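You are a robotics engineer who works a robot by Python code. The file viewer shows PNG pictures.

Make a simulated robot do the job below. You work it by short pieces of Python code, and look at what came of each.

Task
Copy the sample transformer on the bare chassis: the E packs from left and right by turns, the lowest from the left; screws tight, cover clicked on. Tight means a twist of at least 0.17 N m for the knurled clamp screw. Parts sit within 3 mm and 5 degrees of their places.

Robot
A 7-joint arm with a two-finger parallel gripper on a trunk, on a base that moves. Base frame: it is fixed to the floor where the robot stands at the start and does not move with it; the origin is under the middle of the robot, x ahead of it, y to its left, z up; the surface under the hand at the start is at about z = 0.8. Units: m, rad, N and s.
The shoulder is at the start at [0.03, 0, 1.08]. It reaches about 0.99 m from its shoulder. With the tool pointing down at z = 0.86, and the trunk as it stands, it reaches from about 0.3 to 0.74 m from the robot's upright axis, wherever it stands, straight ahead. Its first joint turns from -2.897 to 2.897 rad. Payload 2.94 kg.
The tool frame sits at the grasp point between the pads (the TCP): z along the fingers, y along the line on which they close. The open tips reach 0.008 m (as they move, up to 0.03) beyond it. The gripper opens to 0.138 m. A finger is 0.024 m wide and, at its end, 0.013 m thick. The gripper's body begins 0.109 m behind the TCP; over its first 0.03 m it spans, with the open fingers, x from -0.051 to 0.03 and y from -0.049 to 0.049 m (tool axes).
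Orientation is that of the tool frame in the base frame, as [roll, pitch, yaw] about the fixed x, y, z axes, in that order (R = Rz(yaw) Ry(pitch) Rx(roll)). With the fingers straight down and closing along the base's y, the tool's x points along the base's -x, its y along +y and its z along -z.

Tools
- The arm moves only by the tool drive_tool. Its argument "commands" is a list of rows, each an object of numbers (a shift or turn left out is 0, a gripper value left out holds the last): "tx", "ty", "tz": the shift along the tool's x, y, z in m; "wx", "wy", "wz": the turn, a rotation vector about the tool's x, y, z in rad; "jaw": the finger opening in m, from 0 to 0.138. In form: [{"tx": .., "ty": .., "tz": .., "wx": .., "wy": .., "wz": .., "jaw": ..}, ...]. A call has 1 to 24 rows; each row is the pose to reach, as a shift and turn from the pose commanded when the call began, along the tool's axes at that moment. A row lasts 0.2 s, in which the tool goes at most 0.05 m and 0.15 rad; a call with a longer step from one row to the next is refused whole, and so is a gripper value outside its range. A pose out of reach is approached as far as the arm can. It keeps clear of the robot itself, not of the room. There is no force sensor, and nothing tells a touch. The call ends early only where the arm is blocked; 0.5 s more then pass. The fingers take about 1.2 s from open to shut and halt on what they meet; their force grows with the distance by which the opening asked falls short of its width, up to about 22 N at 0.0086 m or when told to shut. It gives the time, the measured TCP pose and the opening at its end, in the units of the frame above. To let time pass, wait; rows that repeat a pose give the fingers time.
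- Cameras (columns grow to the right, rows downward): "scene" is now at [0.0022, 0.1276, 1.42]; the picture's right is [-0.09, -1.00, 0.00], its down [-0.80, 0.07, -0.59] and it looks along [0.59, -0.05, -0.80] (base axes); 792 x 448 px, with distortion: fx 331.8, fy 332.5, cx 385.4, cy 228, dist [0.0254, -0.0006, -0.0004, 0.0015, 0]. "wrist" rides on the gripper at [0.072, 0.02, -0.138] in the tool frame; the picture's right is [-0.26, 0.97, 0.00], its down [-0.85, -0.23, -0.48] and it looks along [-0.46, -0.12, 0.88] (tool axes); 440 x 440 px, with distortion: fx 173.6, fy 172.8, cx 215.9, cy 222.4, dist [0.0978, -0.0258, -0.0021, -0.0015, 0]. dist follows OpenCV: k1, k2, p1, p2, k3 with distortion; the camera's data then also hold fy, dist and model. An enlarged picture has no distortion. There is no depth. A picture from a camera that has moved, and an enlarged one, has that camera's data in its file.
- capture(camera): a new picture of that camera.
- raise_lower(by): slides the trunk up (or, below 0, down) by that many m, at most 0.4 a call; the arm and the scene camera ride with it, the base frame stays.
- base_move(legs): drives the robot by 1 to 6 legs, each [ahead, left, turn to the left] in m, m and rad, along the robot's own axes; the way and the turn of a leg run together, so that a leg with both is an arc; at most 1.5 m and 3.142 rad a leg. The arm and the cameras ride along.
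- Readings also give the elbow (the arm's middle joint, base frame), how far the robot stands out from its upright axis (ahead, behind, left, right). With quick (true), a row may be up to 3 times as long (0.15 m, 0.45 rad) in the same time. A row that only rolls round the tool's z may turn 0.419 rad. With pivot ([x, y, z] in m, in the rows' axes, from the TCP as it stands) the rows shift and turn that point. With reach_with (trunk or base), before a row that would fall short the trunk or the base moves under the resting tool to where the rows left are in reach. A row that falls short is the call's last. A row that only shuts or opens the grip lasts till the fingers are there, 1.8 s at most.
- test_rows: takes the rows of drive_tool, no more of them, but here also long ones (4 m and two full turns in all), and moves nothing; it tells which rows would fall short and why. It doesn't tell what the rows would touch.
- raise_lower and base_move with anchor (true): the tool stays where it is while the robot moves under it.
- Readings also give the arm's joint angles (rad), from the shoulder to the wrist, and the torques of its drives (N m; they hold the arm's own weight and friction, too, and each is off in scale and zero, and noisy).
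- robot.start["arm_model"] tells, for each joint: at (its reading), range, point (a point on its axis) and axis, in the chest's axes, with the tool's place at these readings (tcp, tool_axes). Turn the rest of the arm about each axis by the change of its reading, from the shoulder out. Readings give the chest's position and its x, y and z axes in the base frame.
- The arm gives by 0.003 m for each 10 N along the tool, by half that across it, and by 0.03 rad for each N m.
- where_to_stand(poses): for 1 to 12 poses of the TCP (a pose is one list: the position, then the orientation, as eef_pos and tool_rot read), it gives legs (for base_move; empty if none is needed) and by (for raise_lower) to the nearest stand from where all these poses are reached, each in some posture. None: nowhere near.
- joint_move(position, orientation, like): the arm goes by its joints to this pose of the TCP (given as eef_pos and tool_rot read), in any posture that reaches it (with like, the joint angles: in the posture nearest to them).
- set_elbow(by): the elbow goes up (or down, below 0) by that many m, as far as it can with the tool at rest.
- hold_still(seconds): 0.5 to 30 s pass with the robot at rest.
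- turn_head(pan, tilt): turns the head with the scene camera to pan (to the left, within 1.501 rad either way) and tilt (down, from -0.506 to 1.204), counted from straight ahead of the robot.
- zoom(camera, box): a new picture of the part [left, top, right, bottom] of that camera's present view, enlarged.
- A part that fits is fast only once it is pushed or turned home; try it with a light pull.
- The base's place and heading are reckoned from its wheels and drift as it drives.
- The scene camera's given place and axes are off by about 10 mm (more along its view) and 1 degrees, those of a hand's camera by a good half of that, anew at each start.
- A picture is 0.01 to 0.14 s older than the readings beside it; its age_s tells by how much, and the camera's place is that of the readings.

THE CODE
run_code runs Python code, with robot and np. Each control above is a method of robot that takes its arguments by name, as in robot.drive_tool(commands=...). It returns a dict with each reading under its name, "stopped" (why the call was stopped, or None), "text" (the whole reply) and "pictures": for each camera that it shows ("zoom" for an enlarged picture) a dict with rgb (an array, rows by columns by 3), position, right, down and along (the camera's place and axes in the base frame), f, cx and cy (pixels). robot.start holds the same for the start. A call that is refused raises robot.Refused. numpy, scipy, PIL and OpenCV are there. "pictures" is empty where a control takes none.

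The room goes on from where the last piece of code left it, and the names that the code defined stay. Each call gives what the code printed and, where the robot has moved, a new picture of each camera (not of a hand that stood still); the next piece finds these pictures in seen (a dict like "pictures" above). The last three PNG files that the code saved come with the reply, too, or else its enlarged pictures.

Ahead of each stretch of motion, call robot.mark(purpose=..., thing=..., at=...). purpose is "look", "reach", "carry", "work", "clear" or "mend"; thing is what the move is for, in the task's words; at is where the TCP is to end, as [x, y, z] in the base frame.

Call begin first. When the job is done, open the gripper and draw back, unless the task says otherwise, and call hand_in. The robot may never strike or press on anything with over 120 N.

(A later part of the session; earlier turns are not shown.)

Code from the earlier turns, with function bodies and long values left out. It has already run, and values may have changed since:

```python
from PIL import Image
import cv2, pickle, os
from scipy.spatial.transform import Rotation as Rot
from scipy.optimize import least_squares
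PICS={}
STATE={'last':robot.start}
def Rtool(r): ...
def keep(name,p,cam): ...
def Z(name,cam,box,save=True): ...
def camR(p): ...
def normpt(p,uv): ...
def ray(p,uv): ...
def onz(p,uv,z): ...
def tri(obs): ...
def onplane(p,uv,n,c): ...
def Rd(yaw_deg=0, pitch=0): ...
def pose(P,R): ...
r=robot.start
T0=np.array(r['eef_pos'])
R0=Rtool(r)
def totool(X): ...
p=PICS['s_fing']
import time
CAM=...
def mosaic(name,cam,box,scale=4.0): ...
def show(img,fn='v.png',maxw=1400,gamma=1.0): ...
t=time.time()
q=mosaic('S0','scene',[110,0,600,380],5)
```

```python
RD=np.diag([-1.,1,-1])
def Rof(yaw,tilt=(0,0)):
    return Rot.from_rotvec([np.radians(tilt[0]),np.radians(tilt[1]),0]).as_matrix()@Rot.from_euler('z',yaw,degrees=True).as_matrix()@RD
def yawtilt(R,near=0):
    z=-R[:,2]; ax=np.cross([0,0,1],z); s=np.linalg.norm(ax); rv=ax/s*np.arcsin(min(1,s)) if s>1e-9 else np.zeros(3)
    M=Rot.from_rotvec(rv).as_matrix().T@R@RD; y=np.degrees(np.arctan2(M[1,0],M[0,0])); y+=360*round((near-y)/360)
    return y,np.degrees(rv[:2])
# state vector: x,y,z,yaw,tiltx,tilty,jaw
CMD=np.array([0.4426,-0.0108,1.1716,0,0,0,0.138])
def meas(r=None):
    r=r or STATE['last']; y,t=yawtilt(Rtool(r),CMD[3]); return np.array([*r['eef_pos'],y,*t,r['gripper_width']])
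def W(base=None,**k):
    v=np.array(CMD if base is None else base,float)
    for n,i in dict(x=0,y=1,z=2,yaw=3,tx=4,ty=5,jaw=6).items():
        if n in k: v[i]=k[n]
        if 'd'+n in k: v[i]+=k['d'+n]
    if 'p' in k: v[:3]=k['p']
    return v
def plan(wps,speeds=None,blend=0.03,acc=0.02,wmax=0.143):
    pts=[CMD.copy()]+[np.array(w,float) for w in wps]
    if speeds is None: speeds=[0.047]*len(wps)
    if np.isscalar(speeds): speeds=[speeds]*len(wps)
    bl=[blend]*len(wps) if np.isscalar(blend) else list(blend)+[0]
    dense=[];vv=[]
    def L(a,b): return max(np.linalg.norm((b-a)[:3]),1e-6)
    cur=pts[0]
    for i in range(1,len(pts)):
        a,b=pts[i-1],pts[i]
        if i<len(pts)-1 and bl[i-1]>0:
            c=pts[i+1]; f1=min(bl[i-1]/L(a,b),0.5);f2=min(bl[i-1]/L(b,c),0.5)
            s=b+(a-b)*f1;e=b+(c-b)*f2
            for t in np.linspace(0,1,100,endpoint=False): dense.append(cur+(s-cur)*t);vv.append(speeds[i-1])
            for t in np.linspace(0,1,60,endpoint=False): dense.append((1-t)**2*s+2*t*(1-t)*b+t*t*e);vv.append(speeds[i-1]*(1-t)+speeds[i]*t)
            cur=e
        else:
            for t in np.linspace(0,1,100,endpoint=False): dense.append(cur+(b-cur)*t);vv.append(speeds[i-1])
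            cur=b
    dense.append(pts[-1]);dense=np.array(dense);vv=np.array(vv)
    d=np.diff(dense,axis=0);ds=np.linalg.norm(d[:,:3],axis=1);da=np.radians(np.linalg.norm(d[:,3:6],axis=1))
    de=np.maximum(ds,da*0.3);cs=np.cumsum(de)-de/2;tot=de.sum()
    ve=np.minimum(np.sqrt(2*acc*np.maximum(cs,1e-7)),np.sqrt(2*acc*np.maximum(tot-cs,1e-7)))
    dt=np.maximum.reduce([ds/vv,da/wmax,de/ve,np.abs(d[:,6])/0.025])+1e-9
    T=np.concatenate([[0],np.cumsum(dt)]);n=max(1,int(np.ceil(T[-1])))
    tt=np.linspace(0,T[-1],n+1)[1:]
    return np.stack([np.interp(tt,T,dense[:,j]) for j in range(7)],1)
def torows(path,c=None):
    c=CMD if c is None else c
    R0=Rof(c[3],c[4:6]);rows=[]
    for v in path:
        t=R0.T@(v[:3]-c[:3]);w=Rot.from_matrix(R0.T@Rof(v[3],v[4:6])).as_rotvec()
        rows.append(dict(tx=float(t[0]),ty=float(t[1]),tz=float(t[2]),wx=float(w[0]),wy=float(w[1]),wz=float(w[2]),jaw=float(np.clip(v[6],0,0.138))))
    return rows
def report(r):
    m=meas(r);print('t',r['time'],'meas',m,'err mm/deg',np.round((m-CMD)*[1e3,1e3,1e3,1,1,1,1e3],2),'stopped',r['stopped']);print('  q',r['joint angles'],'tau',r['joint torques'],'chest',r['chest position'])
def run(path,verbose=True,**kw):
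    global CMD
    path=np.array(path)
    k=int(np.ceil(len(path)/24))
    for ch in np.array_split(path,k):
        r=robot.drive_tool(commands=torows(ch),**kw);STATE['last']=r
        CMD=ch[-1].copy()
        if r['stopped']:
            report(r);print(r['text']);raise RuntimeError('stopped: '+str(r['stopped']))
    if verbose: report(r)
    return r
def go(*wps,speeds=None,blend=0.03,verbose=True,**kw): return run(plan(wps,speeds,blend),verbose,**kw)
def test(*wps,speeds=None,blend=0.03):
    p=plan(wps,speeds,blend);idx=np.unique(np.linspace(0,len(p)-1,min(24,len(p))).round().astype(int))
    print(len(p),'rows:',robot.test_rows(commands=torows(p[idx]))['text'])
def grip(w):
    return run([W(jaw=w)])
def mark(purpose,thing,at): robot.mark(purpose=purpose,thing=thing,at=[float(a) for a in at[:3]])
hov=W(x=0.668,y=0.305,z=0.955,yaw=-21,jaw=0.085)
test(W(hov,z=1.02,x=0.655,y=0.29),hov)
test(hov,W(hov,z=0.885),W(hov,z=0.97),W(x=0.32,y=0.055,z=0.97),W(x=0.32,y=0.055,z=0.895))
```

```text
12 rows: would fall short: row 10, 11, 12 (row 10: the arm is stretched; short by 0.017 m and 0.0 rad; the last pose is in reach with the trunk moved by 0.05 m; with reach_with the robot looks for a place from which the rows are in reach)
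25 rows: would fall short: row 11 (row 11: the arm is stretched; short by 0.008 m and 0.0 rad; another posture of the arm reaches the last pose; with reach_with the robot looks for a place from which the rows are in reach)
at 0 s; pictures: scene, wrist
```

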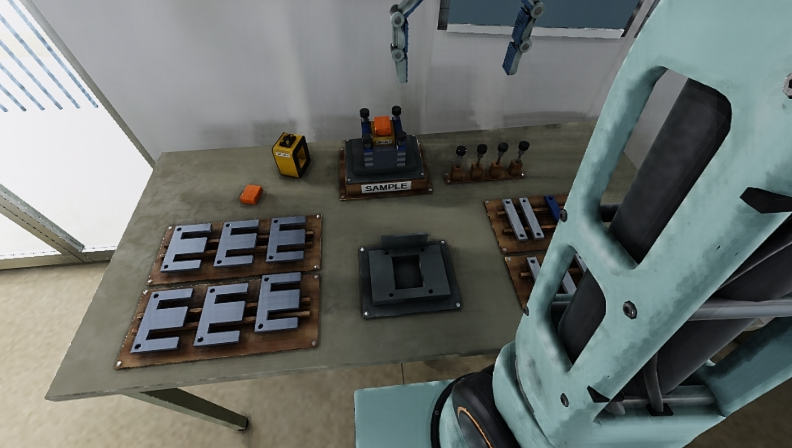

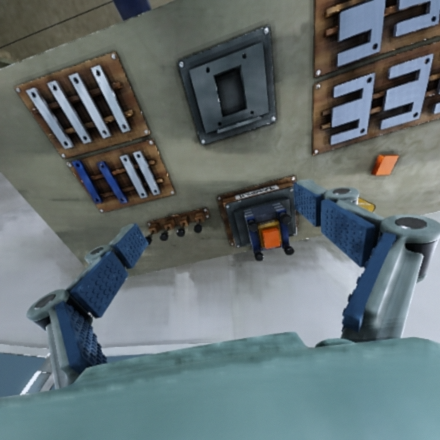

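```python
cy,sy=np.cos(np.radians(-21)),np.sin(np.radians(-21))
hov=W(x=0.668-0.03*cy,y=0.305-0.03*sy,z=0.94,yaw=-21,jaw=0.085)
gp=W(hov,x=0.668,y=0.305,z=0.885)
test(W(hov,z=1.0,x=0.60,y=0.30),hov,gp)
test(W(hov,z=1.0,x=0.60,y=0.30),hov,gp,W(gp,x=0.64,y=0.29,z=0.94),W(x=0.32,y=0.055,z=0.97),W(x=0.32,y=0.055,z=0.895))
test(W(x=0.27,y=-0.2,z=0.9),W(x=0.222,y=-0.2,z=0.85),W(x=0.27,y=-0.1,z=0.95),W(x=0.268,y=0.017,z=0.93),W(x=0.268,y=0.017,z=0.86))
test(W(x=0.27,y=0.5,z=0.9,yaw=-90),W(x=0.27,y=0.5,z=0.85,yaw=-90),W(x=0.32,y=0.2,z=0.97,yaw=-30),W(x=0.32,y=-0.05,z=0.97,yaw=90),W(x=0.32,y=-0.02,z=0.86,yaw=90))
test(W(x=0.274,y=0.017,z=1.03,yaw=90),W(x=0.274,y=0.017,z=0.94,yaw=150),W(x=0.274,y=0.017,z=0.94,yaw=-150))
```

```text
14 rows: every row is in reach
24 rows: every row is in reach
18 rows: would fall short: row 16, 17, 18 (row 16: joint 4 at its end (1 is at the shoulder); short by 0.032 m and 0.0 rad; the last pose is in reach with the trunk moved by -0.1 m; with reach_with the robot looks for a place from which the rows are in reach)
40 rows: every row is in reach
53 rows: every row is in reach
at 0 s; pictures: scene, wrist
```

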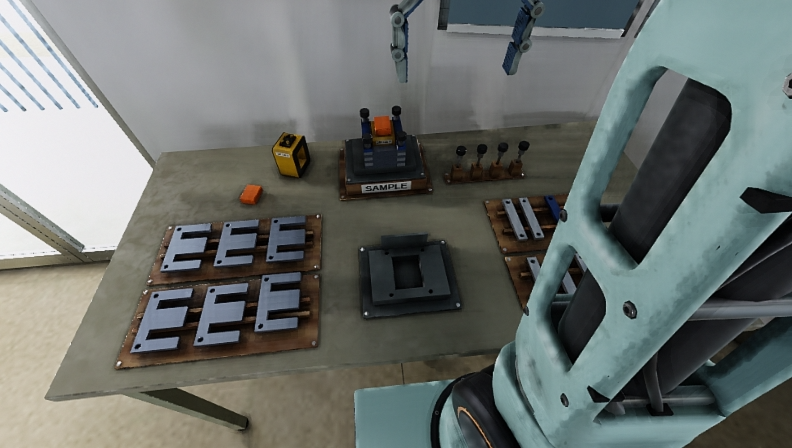

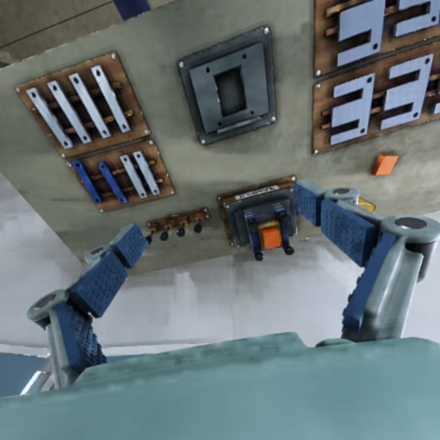

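```python
hov=W(x=0.668-0.03*cy,y=0.305-0.03*sy,z=0.945,yaw=-21,jaw=0.085)
mark('reach','coil',[0.668,0.305,0.885])
r=go(W(hov,z=1.02,x=0.60,y=0.29),hov,blend=0.05)
print(r['text'])
```

```text
t 3.0 meas [  0.6388   0.3172   0.945  -20.8895  -0.0979   0.16     0.0853] err mm/deg [-1.19  1.45  0.    0.11 -0.1   0.16  0.3 ] stopped None
  q [-0.541, 1.098, -0.211, 0.574, 0.188, 1.484, 0.791] tau [-0.46, -25.62, -1.06, -8.67, 0.04, -0.01, 0.02] chest [-0.0007, 0.0009, 1.0801]
time: 3.0
eef_pos: [0.6388, 0.3172, 0.945]
tool_rot: [-3.139, -0.002, 2.777]
gripper_width: 0.0853
joint angles: [-0.541, 1.098, -0.211, 0.574, 0.188, 1.484, 0.791]
joint torques: [-0.46, -25.62, -1.06, -8.67, 0.04, -0.01, 0.02]
elbow: [0.3218, 0.1657, 1.2143]
joints allow a turn about the tool's z of: [2.269, -4.014]
trunk travel left (down, up): [-0.3, 0.154]
robot x, y, heading: [0.0016, 0.0021, 0.001]
stands out: [0.692, 0.283, 0.384, 0.283]
chest position: [-0.0007, 0.0009, 1.0801]
chest axes: [[1.0, 0.0, -0.0002], [0.0, 1.0, -0.0001], [0.0002, 0.0001, 1.0]]
head pan, tilt: [-0.089, 0.935]
at 3 s; pictures: scene, wrist
```

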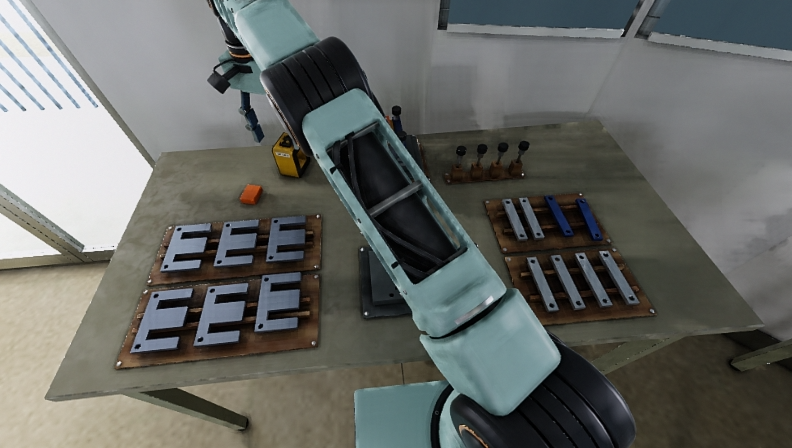

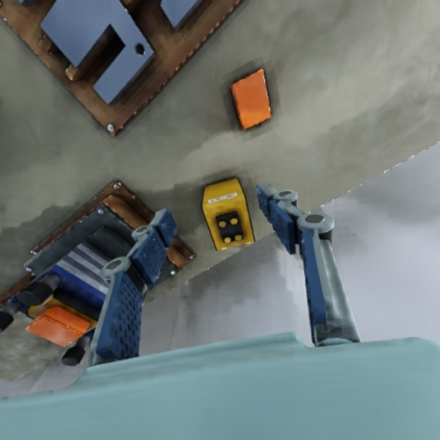

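```python
q=mosaic('W1','wrist',[0,0,360,370],5);print(q['rgb'].shape)
q=mosaic('S1','scene',[435,130,665,330],5);print(q['rgb'].shape)
print(show('W1','a.png'),show('S1','b.png'))
```

```text
(1752, 1705, 3)
(994, 1135, 3)
0.7990867579908676 1
at 3 s; pictures: a.png, b.png
```

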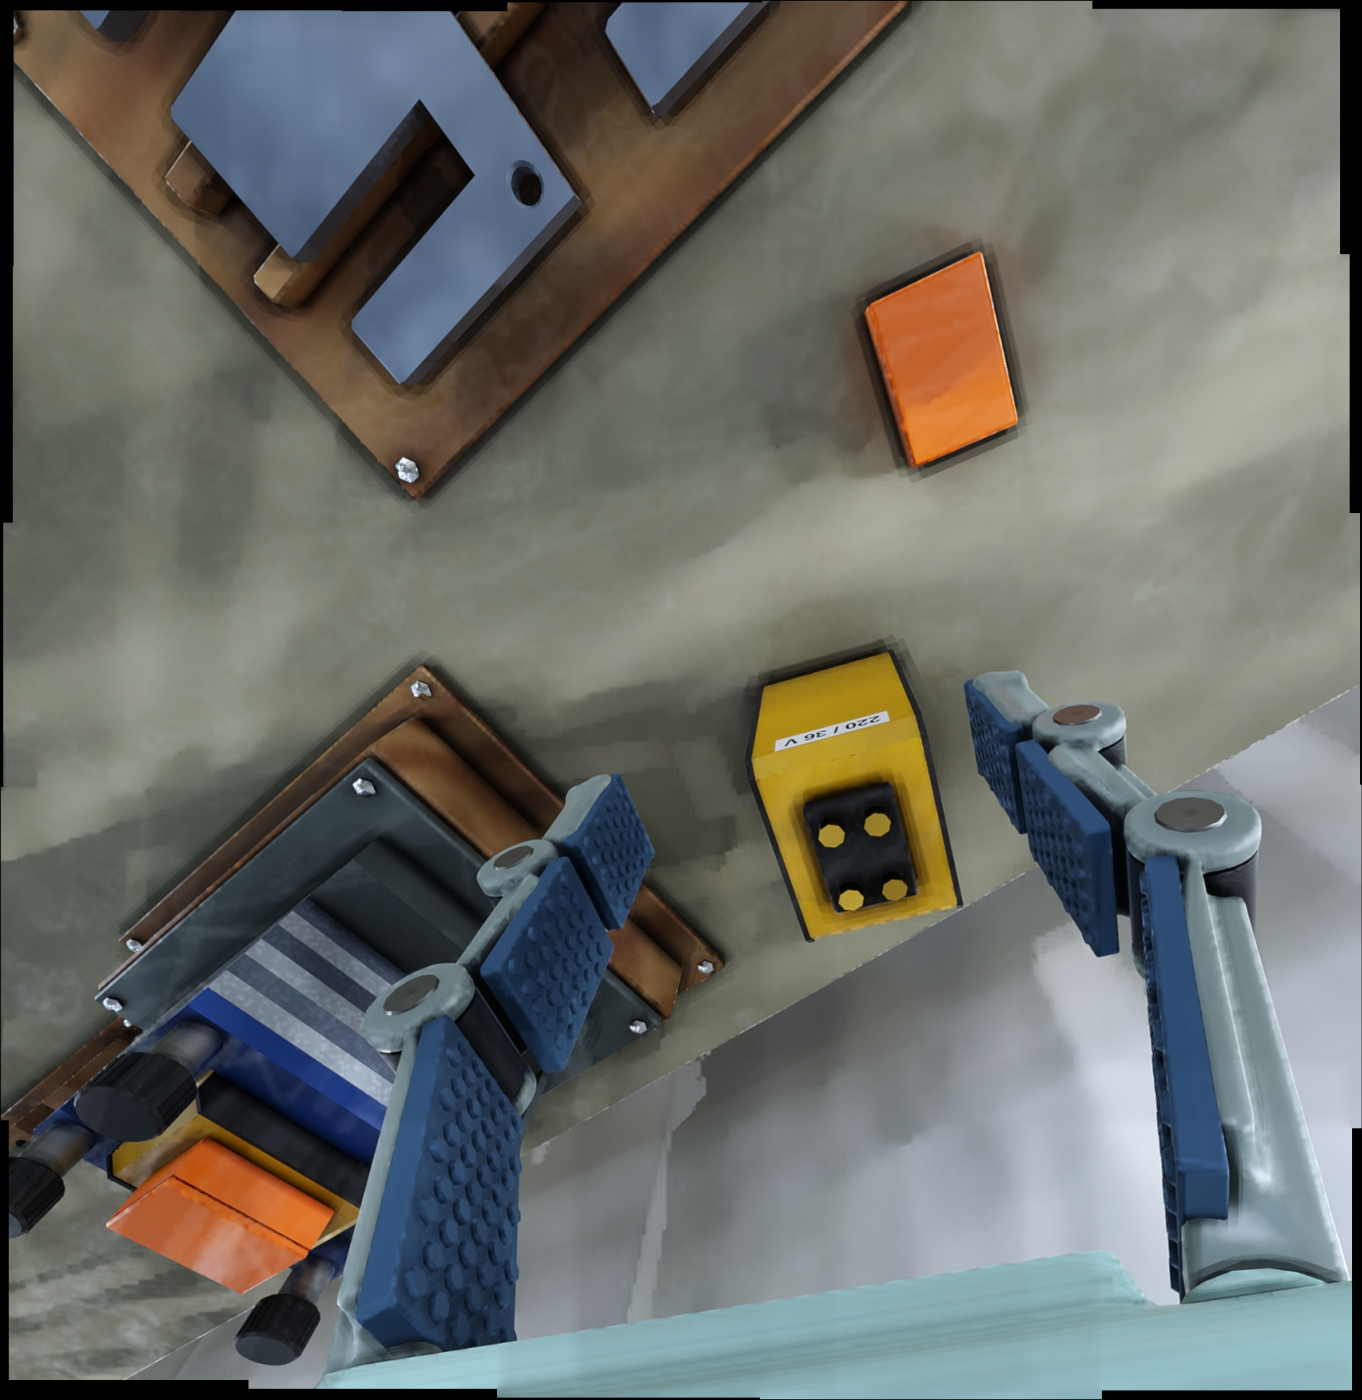

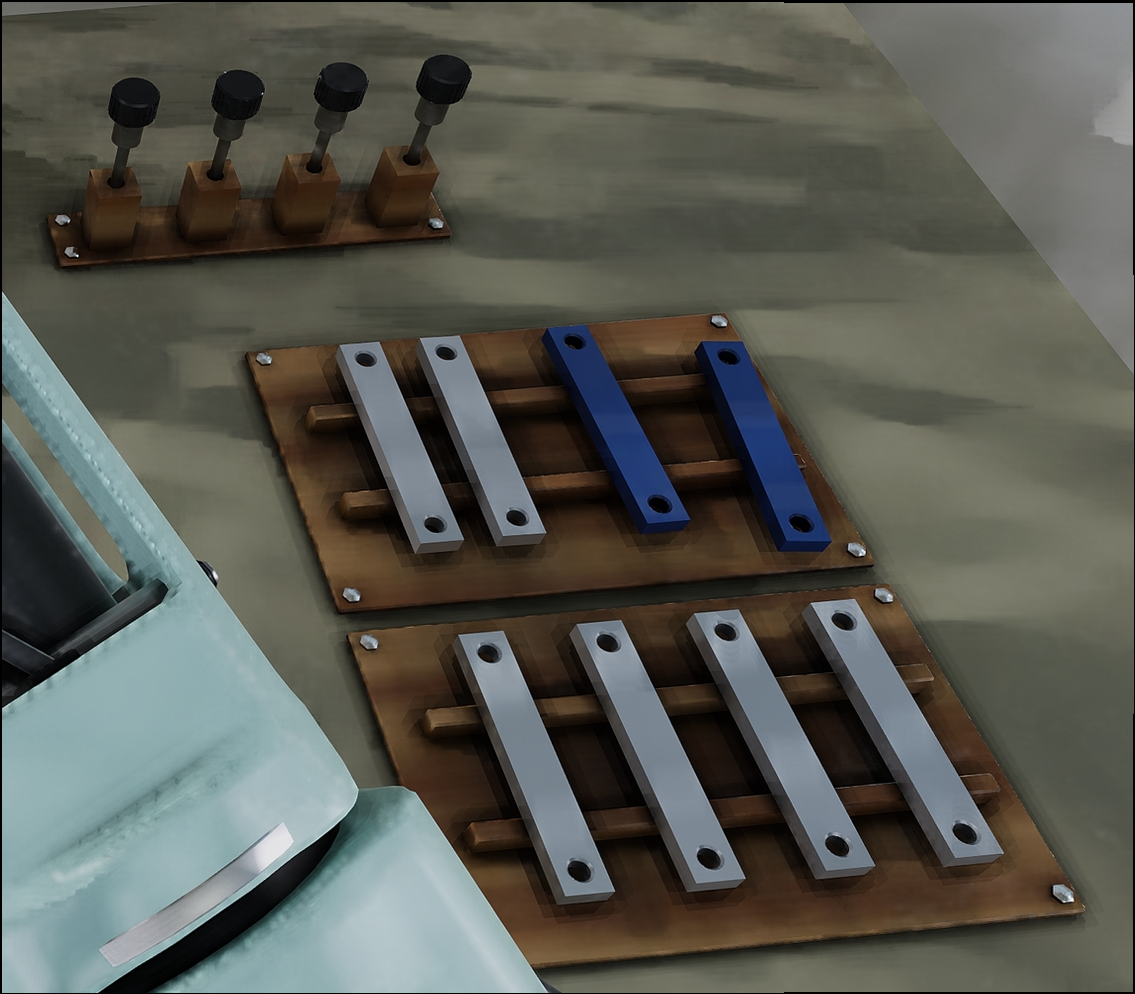

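```python
SC={'W0':0.67829,'S0':0.57684,'W1':0.79909,'S1':1.0}
def blob(pic,uv,kind,rad=22):
    img=PICS[pic]['rgb'];u,v=int(round(uv[0])),int(round(uv[1]))
    x0,y0=max(0,u-rad),max(0,v-rad)
    c=img[y0:v+rad+1,x0:u+rad+1].astype(np.float32);c=cv2.GaussianBlur(c,(0,0),0.8)
    border=np.concatenate([c[0],c[-1],c[:,0],c[:,-1]])
    if kind=='bolt':
        g=c[...,2];bg=np.median(border[:,2]);m=g>bg+0.3*(np.percentile(g,97)-bg)
    elif kind=='hole':
        g=c.sum(2);bg=np.percentile(g[max(0,v-y0-rad*2//3):v-y0+rad*2//3,max(0,u-x0-rad*2//3):u-x0+rad*2//3],75);m=g<bg*0.75
    elif kind=='gold':
        g=c[...,0];m=g>0.8*g[v-y0,u-x0]
    n,lab=cv2.connectedComponents(m.astype(np.uint8))
    best=None
    for i in range(1,n):
        ys,xs=np.nonzero(lab==i)
        if len(xs)<12: continue
        d=np.min(np.hypot(xs-(u-x0),ys-(v-y0)))
        if best is None or d<best[0]: best=(d,xs,ys)
    h=cv2.convexHull(np.stack([best[1],best[2]],1).astype(np.float32));M=cv2.moments(h)
    out=np.array([M['m10']/M['m00']+x0,M['m01']/M['m00']+y0])
    return out if np.linalg.norm(out-uv)<5 else np.array(uv,float)
OBS={}
def ob(name,pic,uv,kind=None,rad=22):
    uv=(np.array(uv,float)+0.5)/SC.get(pic,1)-0.5
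    if kind: uv=blob(pic,uv,kind,rad)
    OBS.setdefault(name,{})[pic]=uv
B='bolt';H='hole'
for n,k,d in [
('cFL',B,dict(W0=(872,368),S0=(720,711))),('cFR',B,dict(W0=(643,438),S0=(952,691))),('cNL',B,dict(W0=(845,104),S0=(732,896))),('cNR',B,dict(W0=(576,202),S0=(995,871))),
('hFL',H,dict(W0=(803,348),S0=(790,723))),('hFR',H,dict(W0=(697,381),S0=(894,714))),('hNL',H,dict(W0=(776,176),S0=(803,843))),('hNR',H,dict(W0=(659,218),S0=(917,832))),
('eFR',B,dict(W0=(1012,476),S0=(593,615),W1=(407,469))),('eFR2',B,dict(W0=(1010,273),S0=(587,760))),('eNR',B,dict(W0=(1010,232),S0=(586,789))),
('sNL',B,dict(W0=(943,561),S0=(663,561),W1=(421,689))),('sNR',B,dict(W0=(696,625),S0=(916,540),W1=(134,945))),('sFL',B,dict(S0=(660,425),W1=(706,967))),
('tNL',B,dict(W0=(938,599),S0=(682,511),W1=(363,787))),('tNR',B,dict(W0=(724,653),S0=(893,495),W1=(112,1004))),('tFL',B,dict(W0=(949,747),S0=(677,399),W1=(638,1027))),
('i1',B,dict(W0=(540,606),S1=(264,358))),('i2',B,dict(W0=(312,669),S1=(719,321))),('i3',B,dict(W0=(472,443),S1=(352,595))),('i4',B,dict(W0=(220,523),S1=(856,549))),
('i5',B,dict(W0=(458,411),S1=(368,642))),('i6',B,dict(W0=(201,495),S1=(884,595))),('i7',B,dict(W0=(75,297),S1=(1063,892))),
('k1',B,dict(W0=(657,687),S1=(62,219))),('k2',B,dict(W0=(650,665),S1=(71,252))),('k3',B,dict(W0=(461,713),S1=(436,223))),
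('E3f',None,dict(W0=(1152.5,415),S0=(470,631),W1=(525,183))),('E3c',None,dict(W0=(1149,284),S0=(479,706))),
('E3w1',None,dict(W0=(1142,377),S0=(482,659),W1=(420,100))),('E3w2',None,dict(W0=(1141,401),S0=(483,644),W1=(474,175))),
('g1',None,dict(W1=(877,824))),
]:
    for pic,uv in d.items(): ob(n,pic,uv,k)
del OBS['E3c'],OBS['g1'],OBS['E3w1']['S0'],OBS['E3w2']['S0']
for n,a,b in [('gNL',(877,824),(318,118)),('gNR',(831,835),(358,125)),('gFL',(894,888),(350,73)),('gFR',(850,900),(390,79))]:
    ob(n,'W1',a,'gold');ob(n,'s_coil2',b)
# finger features (tool frame)
FOBS=[('W0','j1',+1,(1302,710)),('W0','j2',+1,(1094,605)),('W0','j1',-1,(148,959)),('W0','j2',-1,(297,800)),
      ('W1','j1',+1,(1191,814)),('W1','j2',+1,(1077,714)),('W1','j1',-1,(411,993)),('W1','j2',-1,(514,856)),
      ('S0','j1',+1,(821,57)),('S0','j2',+1,(822,157)),('S0','j1',-1,(1219,35)),('S0','j2',-1,(1186,133))]
FOBS=[(p,k,s,(np.array(uv)+0.5)/SC[p]-0.5) for p,k,s,uv in FOBS]
def crops(items,fn,rad=40,mag=3,cols=8):
    ims=[]
    for pic,uv,lab in items:
        img=PICS[pic]['rgb'];M=np.array([[mag,0,(rad-uv[0])*mag],[0,mag,(rad-uv[1])*mag]],float)
        c=cv2.warpAffine(img,M,(2*rad*mag,2*rad*mag),flags=cv2.INTER_CUBIC)
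        cv2.drawMarker(c,(rad*mag,rad*mag),(255,0,0),cv2.MARKER_CROSS,9,1);cv2.putText(c,lab,(2,12),0,0.4,(0,255,0),1);ims.append(c)
    while len(ims)%cols: ims.append(np.zeros_like(ims[0]))
    Image.fromarray(np.vstack([np.hstack(ims[i:i+cols]) for i in range(0,len(ims),cols)])).save(fn)
crops([(p,uv,n+' '+p) for n,d in OBS.items() for p,uv in d.items()],'a.png',rad=22,mag=3,cols=10)
crops([(p,uv,k+' '+p) for p,k,s,uv in FOBS],'b.png',rad=80,mag=2,cols=4)
for n in ('W0','W1'):
    p=PICS[n];print(p['R'].T@(p['position']-p['tcp']));print(p['R'].T@camR(p))
```

```text
[ 0.072   0.0199 -0.1392]
[[-0.2615 -0.8493 -0.4586]
 [ 0.9652 -0.23   -0.1243]
 [-0.     -0.4751  0.8799]]
[ 0.0719  0.0208 -0.1375]
[[-0.2621 -0.8485 -0.4597]
 [ 0.965  -0.231  -0.124 ]
 [-0.0009 -0.4762  0.8793]]
at 3 s; pictures: a.png, b.png
```

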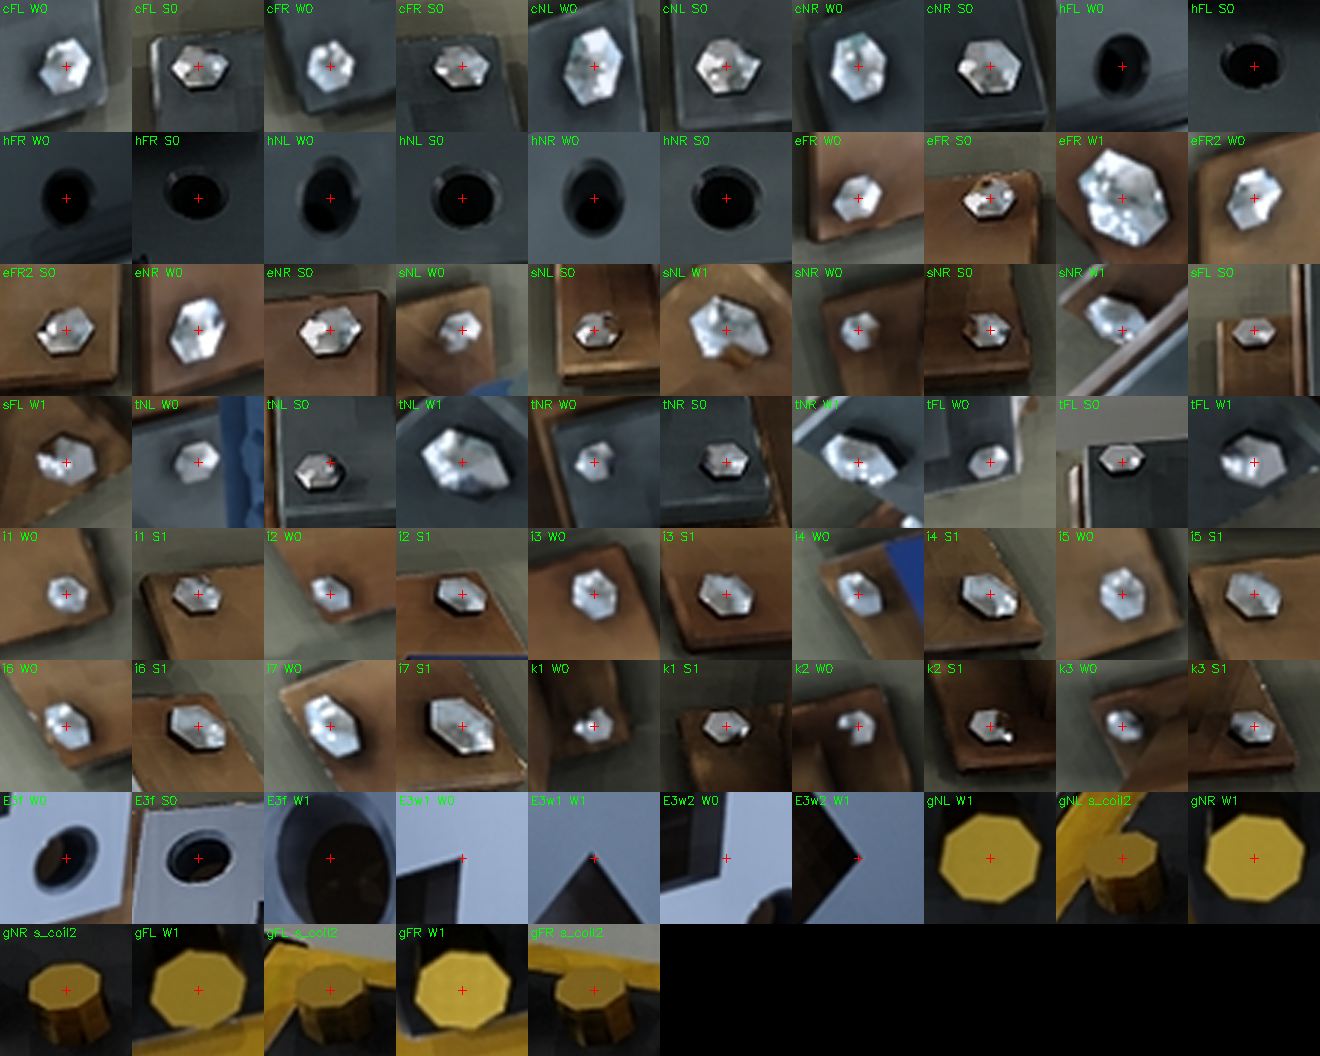

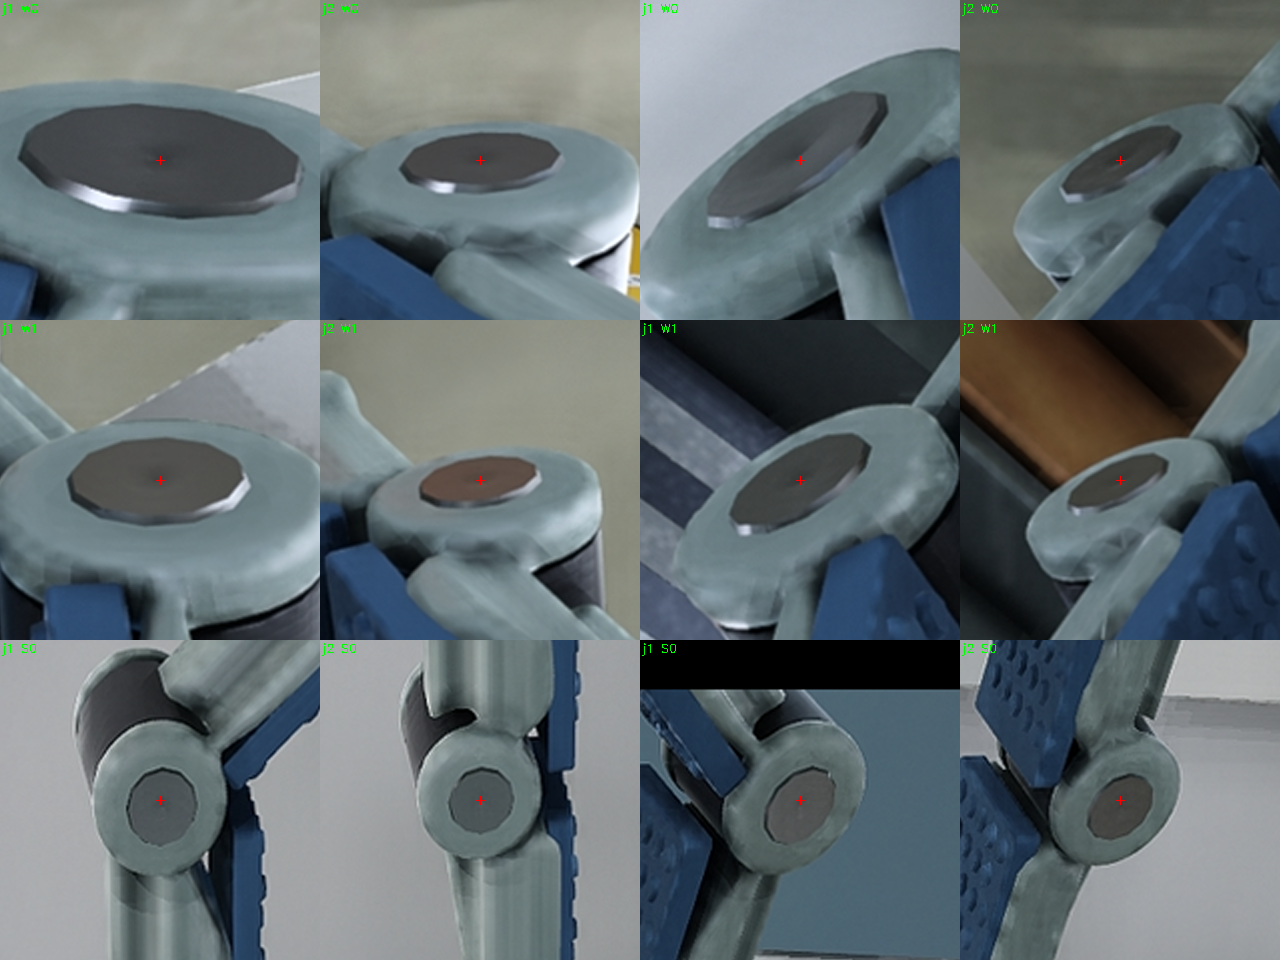

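```python
OBS['tNL']['S0']=OBS['tNL']['S0']+[-4,3];del OBS['sNR']['W1']
OBS['E3w2']['W0']=OBS['E3w2']['W0']+[-2,6]
OBS['E3w1']['W1']=OBS['E3w1']['W1']+[-0.5,-2]
# nominal mount (tool frame)
MR0=Rot.from_matrix([PICS[n]['R'].T@camR(PICS[n]) for n in('W0','W1')]).mean().as_matrix();MP0=np.array([0.072,0.02,-0.138])
def orth(M): u,_,v=np.linalg.svd(M);return u@v
def toolpose(p):
    # average of the TCP reading and the pose implied by the camera's place
    if p['cam']!='wrist': return p['tcp'],p['R']
    Rc=orth(camR(p))@MR0.T;R=orth(Rc+p['R'])
    return 0.5*(p['tcp']+np.array(p['position'])-R@MP0),R
def rv(v): return Rot.from_rotvec(v).as_matrix()
def pj(p,C,Rc,X):
    Y=(np.atleast_2d(X)-C)@Rc;return np.stack([p['f']*Y[:,0]/Y[:,2]+p['cx'],p['f']*Y[:,1]/Y[:,2]+p['cy']],1)
names=[n for n in OBS if len(OBS[n])>1]
X0=np.array([tri(list(OBS[n].items()))[0] for n in names])
wp=['W0','W1'];TP={n:toolpose(PICS[n]) for n in wp}
def unpack(x):
    return x[:6],x[6:12],x[12:24].reshape(2,6),x[24:32],x[32:].reshape(-1,3)
def camof(n,x):
    w,s,e,f,X=unpack(x);p=PICS[n]
    if p['cam']=='wrist':
        T,R=TP[n];i=wp.index(n);T=T+e[i,:3];R=rv(e[i,3:])@R
        return T+R@(MP0+w[:3]),R@MR0@rv(w[3:]),T,R
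    p0=PICS['S0'];Rc=orth(camR(p0));T,R=TP['W0']
    return p0['position']+Rc@s[:3],Rc@rv(s[3:]),T+e[0,:3],rv(e[0,3:])@R
def res(x):
    w,s,e,f,X=unpack(x);out=[]
    cams={n:camof(n,x) for n in('W0','W1','S0','S1','s_coil2')}
    for n,P in zip(names,X):
        for pic,uv in OBS[n].items(): out+=list((pj(PICS[pic],*cams[pic][:2],P)[0]-uv)/(1.0 if pic!='W1' else 1.5))
    for pic,k,sg,uv in FOBS:
        jw=PICS[pic]['jaw'];z1=f[5] if jw>0.1 else f[6]
        Pt=np.array([f[0],sg*(jw/2+f[2]),z1]) if k=='j1' else np.array([f[1],sg*(jw/2+f[3]),z1+f[4]])
        C,Rc,T,R=cams[pic];out+=list((pj(PICS[pic],C,Rc,T+R@Pt)[0]-uv)/2.5)
    out+=list(w[:3]/0.004)+list(w[3:]/0.007)+list(s[:3]/0.008)+list(s[3:]/0.012)+list((e/([0.0005]*3+[0.001]*3)).ravel())
    out+=[(f[0]-0.0145)/0.001,(f[1]-0.014)/0.001,(f[5]+f[4]+0.035-0.008)/0.002,f[7]]
    I={n:i for i,n in enumerate(names)}
    for grp in (['eFR','eFR2','eNR','sNL','sNR','sFL','i1','i2','i3','i4','i5','i6','i7','k1','k2','k3'],['cFL','cFR','cNL','cNR'],['hFL','hFR','hNL','hNR'],['gNL','gNR','gFL','gFR'],['E3f','E3w1','E3w2']):
        z=X[[I[g] for g in grp],2];out+=list((z-z.mean())/0.0005)
    return np.array(out)
x0=np.concatenate([np.zeros(24),[0.014,0.014,0.014,0.014,0.04,-0.07,-0.055,0],X0.ravel()])
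sol=least_squares(res,x0,loss='soft_l1',x_scale=0.001)
w,s,e,f,X=unpack(sol.x);print('cost',sol.cost,len(sol.fun),'\nw',w,'\ns',s,'\ne',e,'\nf',f)
cov=np.linalg.inv(sol.jac.T@sol.jac);print('sd',np.sqrt(np.diag(cov))[:12])
for n,P in zip(names,X): print(n,P)
```

```text
cost 8.850372346835659 231 
w [-0.0034 -0.0006  0.0055 -0.0015  0.0018  0.0059] 
s [ 0.0015  0.0073  0.006   0.0072 -0.0067  0.0128] 
e [[ 0.0001 -0.      0.0002  0.0003 -0.     -0.0006]
 [-0.0001  0.     -0.0002 -0.0002  0.0001  0.0004]] 
f [ 0.0142  0.0145  0.0151  0.014   0.0403 -0.0688 -0.051   0.    ]
sd [0.0009 0.0003 0.0027 0.0022 0.0017 0.0013 0.0013 0.0022 0.0027 0.0019 0.0017 0.0014]
cFL [0.3986 0.1463 0.8068]
cFR [ 0.3987 -0.0304  0.8068]
cNL [0.2523 0.1463 0.8068]
cNR [ 0.2524 -0.0304  0.8069]
hFL [0.3729 0.096  0.8226]
hFR [0.3728 0.0195 0.8225]
hNL [0.2779 0.0964 0.8227]
hNR [0.278  0.0199 0.8228]
eFR [0.504  0.2455 0.8048]
eFR2 [0.3675 0.2452 0.805 ]
eNR [0.3435 0.2454 0.805 ]
sNL [0.5579 0.1868 0.8053]
sNR [ 0.5582 -0.0309  0.8051]
sFL [0.7352 0.1862 0.8051]
tNL [0.573  0.1666 0.8467]
tNR [ 0.5735 -0.0107  0.8458]
tFL [0.7199 0.1664 0.8458]
i1 [ 0.5037 -0.1597  0.805 ]
i2 [ 0.504  -0.3862  0.805 ]
i3 [ 0.3675 -0.1596  0.805 ]
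i4 [ 0.3677 -0.3864  0.805 ]
i5 [ 0.3436 -0.1597  0.805 ]
i6 [ 0.3437 -0.3863  0.805 ]
i7 [ 0.2072 -0.3864  0.8049]
k1 [ 0.6078 -0.0828  0.805 ]
k2 [ 0.5841 -0.0823  0.805 ]
k3 [ 0.5845 -0.2729  0.8051]
E3f [0.4832 0.337  0.8228]
E3w1 [0.455  0.3272 0.8229]
E3w2 [0.4738 0.327  0.8229]
gNL [0.6732 0.3203 0.8949]
gNR [0.6682 0.307  0.8948]
gFL [0.6958 0.3119 0.8948]
gFR [0.691  0.2985 0.8948]
at 3 s; pictures: none, as the robot has not moved
```

```python
CALW=w.copy();CALS=s.copy()
PERR={'W0':e[0].copy(),'W1':e[1].copy()}
def tp(n):
    p=PICS[n];T,R=toolpose(p);e=PERR.get(n,np.zeros(6));return T+e[:3],rv(e[3:])@R
def cal(n):
    p=PICS[n]
    if p['cam']=='wrist':
        T,R=tp(n);return T+R@(MP0+CALW[:3]),R@MR0@rv(CALW[3:])
    Rc=orth(camR(p));e=PERR.get(n,np.zeros(6));return np.array(p['position'])+Rc@CALS[:3]+e[:3],rv(e[3:])@Rc@rv(CALS[3:])
def PJ(n,X): return pj(PICS[n],*cal(n),X)
def RAY(n,uv):
    p=PICS[n];C,Rc=cal(n);q=normpt(p,uv)[0];d=Rc@[q[0],q[1],1];return C,d/np.linalg.norm(d)
def ONP(n,uv,nrm,c):
    o,d=RAY(n,uv);nrm=np.array(nrm,float);return o+d*(c-o@nrm)/(d@nrm)
def ONZ(n,uv,z): return ONP(n,uv,[0,0,1],z)
def TRI(obs):
    A=np.zeros((3,3));b=np.zeros(3);rs=[RAY(n,uv) for n,uv in obs]
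    for o,d in rs:
        M=np.eye(3)-np.outer(d,d);A+=M;b+=M@o
    X=np.linalg.solve(A,b);return X,[round(float(np.linalg.norm(np.cross(X-o,d))),4) for o,d in rs]
def U(n,uv): return (np.array(uv,float)+0.5)/SC.get(n,1)-0.5
from scipy.ndimage import map_coordinates
_G={}
def smooth(n):
    if n not in _G or _G[n][0] is not PICS[n]['rgb']:
        _G[n]=(PICS[n]['rgb'],cv2.GaussianBlur(np.sqrt(PICS[n]['rgb'].astype(np.float32)+4)*16,(0,0),0.9))
    return _G[n][1]
def findedges(n,uv,nr,rad,thr=2.0):
    G=smooth(n);H,Wd=G.shape[:2];s=np.arange(-rad-1,rad+1.01,0.5);tn=np.stack([-nr[:,1],nr[:,0]],1)
    prof=0
    for k in(-2,0,2):
        P=uv[:,None,:]+s[None,:,None]*nr[:,None,:]+k*tn[:,None,:]
        prof=prof+np.stack([map_coordinates(G[...,c],[P[...,1],P[...,0]],order=1,mode='nearest') for c in range(3)],-1)/3
    g=np.linalg.norm(prof[:,2:]-prof[:,:-2],axis=2);ss=s[1:-1]
    pk=np.zeros_like(g,bool);pk[:,1:-1]=(g[:,1:-1]>=g[:,:-2])&(g[:,1:-1]>g[:,2:])
    sc=np.where(pk,np.sqrt(g)*np.exp(-0.5*(ss/(0.8*rad))**2),0);i=np.clip(sc.argmax(1),1,len(ss)-2);a=np.arange(len(uv))
    y0,y1,y2=g[a,i-1],g[a,i],g[a,i+1];off=ss[i]+0.5*np.clip(0.5*(y0-y2)/np.minimum(y0-2*y1+y2,-1e-6),-1,1)
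    ok=(sc.max(1)>0)&(y1>thr)&(uv[:,0]>rad+8)&(uv[:,0]<Wd-rad-8)&(uv[:,1]>rad+8)&(uv[:,1]<H-rad-8)
    return off,ok
def seg(a,b,step=0.002,trim=0.0015):
    a,b=np.array(a,float),np.array(b,float);return (a,b,step,trim)
def pts_of(segs,cnt=None):
    P=[];T=[];cn=[]
    for j,(a,b,step,trim) in enumerate(segs):
        L=np.linalg.norm(b-a);k=cnt[j] if cnt else max(1,int((L-2*trim)/step)+1);cn.append(k)
        t=np.linspace(trim/L,1-trim/L,k) if k>1 else np.array([0.5])
        P.append(a+t[:,None]*(b-a));T.append(np.tile((b-a)/L,(k,1)))
    return np.vstack(P),np.vstack(T),cn
def poly(pts,closed=True,**k):
    pts=list(pts);return [seg(pts[i],pts[(i+1)%len(pts)],**k) for i in range(len(pts)-(0 if closed else 1))]
def circ(c,r,n=16):
    a=np.linspace(0,2*np.pi,n,endpoint=False);r=r/np.cos(np.pi/n)
    return poly([np.array(c)+[r*np.cos(t),r*np.sin(t),0] for t in a],step=1,trim=0)
def efit(model,x0,pics,sig,rads=(10,6,4,3),mask=None,scale=0.7,quiet=False):
    # model(x,pic)->segments in world; sig: prior sd (0 = fixed)
    x0=np.array(x0,float);sig=np.array(sig,float);fr=sig>0;x=x0.copy()
    for rad in rads:
        data=[]
        for n in pics:
            P,T,cn=pts_of(model(x,n));uv=PJ(n,P);t=PJ(n,P+T*1e-4)-uv;t/=np.linalg.norm(t,axis=1)[:,None];nr=np.stack([-t[:,1],t[:,0]],1)
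            off,ok=findedges(n,uv,nr,rad)
            if mask: ok&=mask(n,P,uv)
            data.append((n,cn,uv+off[:,None]*nr,nr,ok))
        def rs(y,split=False):
            xx=x0.copy();xx[fr]=x0[fr]+y*sig[fr];o=[]
            for n,cn,tg,nr,ok in data:
                P,_,_=pts_of(model(xx,n),cn);o.append((((PJ(n,P)-tg)*nr).sum(1))[ok])
            return o if split else np.concatenate(o+[y*scale*0.5])
        so=least_squares(rs,(x[fr]-x0[fr])/sig[fr],loss='cauchy',f_scale=max(scale,rad/5));x=x0.copy();x[fr]=x0[fr]+so.x*sig[fr]
    o=rs(so.x,True)
    if not quiet: print('  fit',[(n,len(a),int((np.abs(a)<1).sum()),round(float(np.median(np.abs(a))),2) if len(a) else None) for n,a in zip(pics,o)])
    efit.data=data
    return x
def overlay(n,segs,fn,pad=60,mag=None,gamma=1.0,maxw=1200,box=None):
    P,_,_=pts_of(segs);uv=PJ(n,P);img=PICS[n]['rgb']
    if gamma!=1: img=(255*(img/255.)**gamma).astype(np.uint8)
    if box is None:
        l,t=np.maximum(uv.min(0)-pad,0).astype(int);r,b=np.minimum(uv.max(0)+pad,img.shape[1::-1]).astype(int)
    else: l,t,r,b=box
    mag=mag or min(3,maxw/max(r-l,b-t))
    c=cv2.warpAffine(img,np.array([[mag,0,-l*mag],[0,mag,-t*mag]],float),(int((r-l)*mag),int((b-t)*mag)),flags=cv2.INTER_CUBIC)
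    for q in (uv-[l,t])*mag: cv2.circle(c,(int(round(q[0]*8)),int(round(q[1]*8))),9,(255,0,0),-1,cv2.LINE_AA,3)
    if fn: Image.fromarray(c).save(fn)
    return c,(l,t,mag)
def frame(x,y,z,yaw,rx=0,ry=0):
    R=rv([np.radians(rx),np.radians(ry),0])@rv([0,0,np.radians(yaw)]);o=np.array([x,y,z]);return lambda *p: o+R@np.array(p,float)
def chassis_model(x,n):
    F=frame(*x[:4]);px,py,dx,dy,hr,hx,hy=x[4:11]
    s=poly([F(px,py,0),F(px,-py,0),F(-px,-py,0),F(-px,py,0)])
    s+=[seg(F(-dx,dy,0),F(-dx,-dy,0)),seg(F(-dx,dy,0),F(dx,dy,0)),seg(F(-dx,-dy,0),F(dx,-dy,0))]
    for a in(1,-1):
        for b in(1,-1): s+=circ(F(a*hx,b*hy,0),hr)
    return s
xc=efit(chassis_model,[0.3254,0.058,0.823,-0.2,0.037,0.029,0.057,0.075,0.0045,0.0475,0.038],['W0','S0'],[.002,.002,.002,1,.002,.002,.002,.002,.001,.001,.001],rads=(5,4,3,2,2))
print(xc)
overlay('S0',chassis_model(xc,'S0'),'a.png',gamma=0.6);overlay('W0',chassis_model(xc,'W0'),'b.png',gamma=0.6)
for n,a,b in [('FL',(963,905),(329,55)),('FR',(809,941),(485,80)),('blk NL',(889,783),(296,143)),('blk NR',(804,803),(376,156)),('blk FR',(836,912),(424,84))]:
    print(n,*TRI([('W1',U('W1',a)),('s_coil2',b)]))
```

```text
fit [('W0', 351, 337, 0.15), ('S0', 362, 343, 0.19)]
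[0.3255 0.0579 0.8234 0.0139 0.0373 0.0295 0.0572 0.0752 0.0037 0.047  0.0382]
FL [0.7222 0.324  0.883 ] [0.0001, 0.0001]
FR [0.7058 0.2713 0.8801] [0.0004, 0.0004]
blk NL [0.6669 0.3289 0.8898] [0.0009, 0.0009]
blk NR [0.6586 0.3034 0.8881] [0.0018, 0.0018]
blk FR [0.6964 0.2893 0.8877] [0.0001, 0.0001]
at 3 s; pictures: a.png, b.png
```

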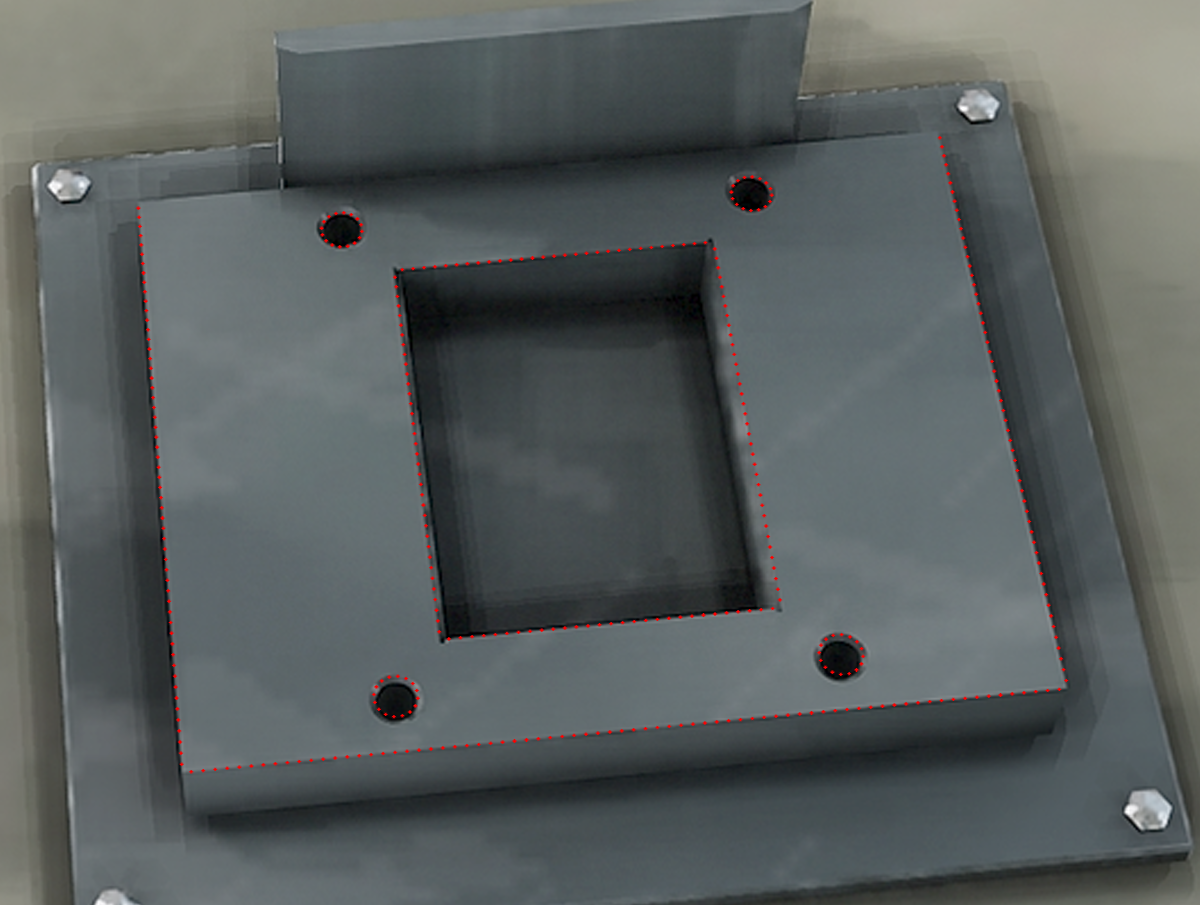

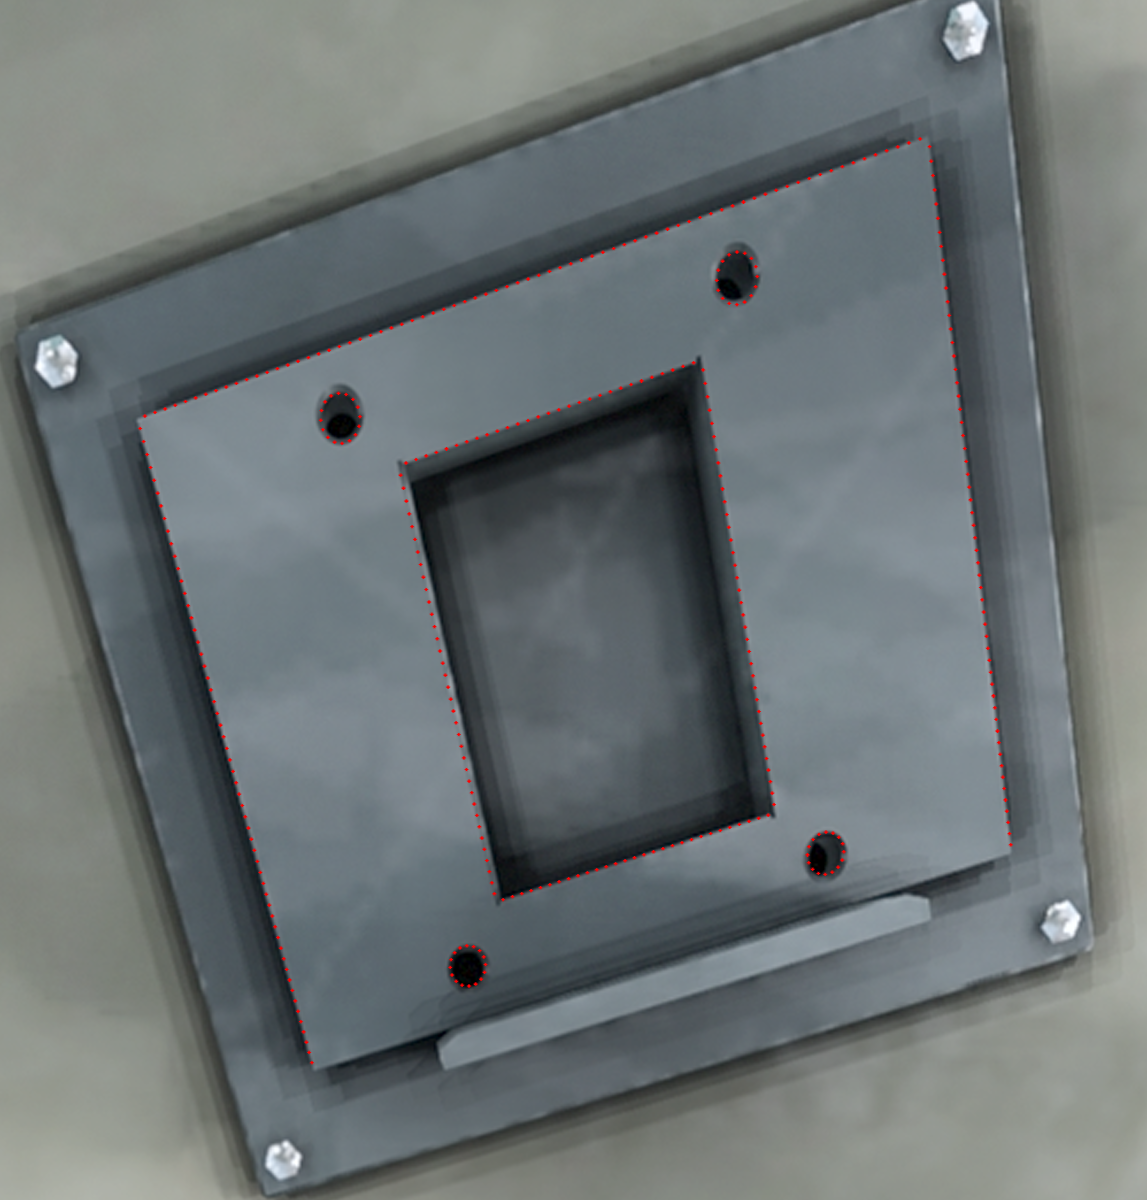

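```python
for n,a,b in [('fence L out',(276,32),(931,917)),('fence R out',(811,2),(443,1069))]: pass
_,(l1,t1,m1)=overlay('S0',chassis_model(xc,'S0'),None);_,(l2,t2,m2)=overlay('W0',chassis_model(xc,'W0'),None)
for n,a,b in [('fence L out',(276,32),(931,917)),('fence R out',(811,2),(443,1069)),('fence L in',(300,53),(908,895)),('fence R in',(790,16),(457,1032))]:
    X,er=TRI([('S0',np.array(a)/m1+[l1,t1]),('W0',np.array(b)/m2+[l2,t2])]);print(n,X-xc[:3],er)
print('fence base',ONZ('S0',np.array((310,187))/m1+[l1,t1],xc[2])-xc[:3],ONZ('S0',np.array((780,145))/m1+[l1,t1],xc[2])-xc[:3])
def coil_model(x,n):
    F=frame(*x[:4]);a,L,Ht,c,hw,h0,h1=x[4:11];s=[]
    # origin: bottom centre
    if n=='W1':
        for sg in(1,-1):
            s+=[seg(F(-a+c,sg*L,Ht),F(a-c,sg*L,Ht)),seg(F(-a,sg*L,c+0.01),F(-a,sg*L,Ht-c-0.005))]
    else:
        s+=[seg(F(-a+c,L,Ht),F(a-c,L,Ht)),seg(F(-a,L,c),F(-a,L,Ht-c)),seg(F(a,-L,c),F(a,-L,Ht-c)),seg(F(-a+c,-L,0),F(a-c,-L,0)),seg(F(a,-L,Ht-c),F(a-c,-L,Ht)),seg(F(-a,L,Ht-c),F(-a+c,L,Ht))]
        s+=[seg(F(-hw,-L,h0),F(-hw,-L,h1)),seg(F(hw,-L,h0),F(hw,-L,h1)),seg(F(-hw,-L,h0),F(hw,-L,h0)),seg(F(-hw,-L,h1),F(hw,-L,h1))]
    return s
xk=efit(coil_model,[0.6821,0.3094,0.80,-20.4,0.0365,0.0275,0.084,0.004,0.02,0.016,0.067],['W1','s_coil2'],[.001,.001,0.0003,1,.002,.002,.003,.002,.002,.003,.003],rads=(9,6,4,3,2))
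print(xk)
overlay('W1',coil_model(xk,'W1'),'a.png',gamma=0.6,maxw=900);overlay('s_coil2',coil_model(xk,'s'),'b.png',gamma=0.5,maxw=900)
```

```text
fence L out [0.0628 0.048  0.0422] [0.0002, 0.0002]
fence R out [ 0.0632 -0.0486  0.0368] [0.0003, 0.0003]
fence L in [0.058  0.0443 0.042 ] [0.0003, 0.0003]
fence R in [ 0.0577 -0.0439  0.0407] [0.0001, 0.0001]
fence base [0.0569 0.0431 0.    ] [ 0.0571 -0.0453  0.    ]
  fit [('W1', 114, 114, 0.11), ('s_coil2', 219, 216, 0.05)]
[  0.6837   0.3099   0.7952 -20.4935   0.038    0.0266   0.089    0.0077   0.0187   0.0208   0.0689]
at 3 s; pictures: a.png, b.png
```

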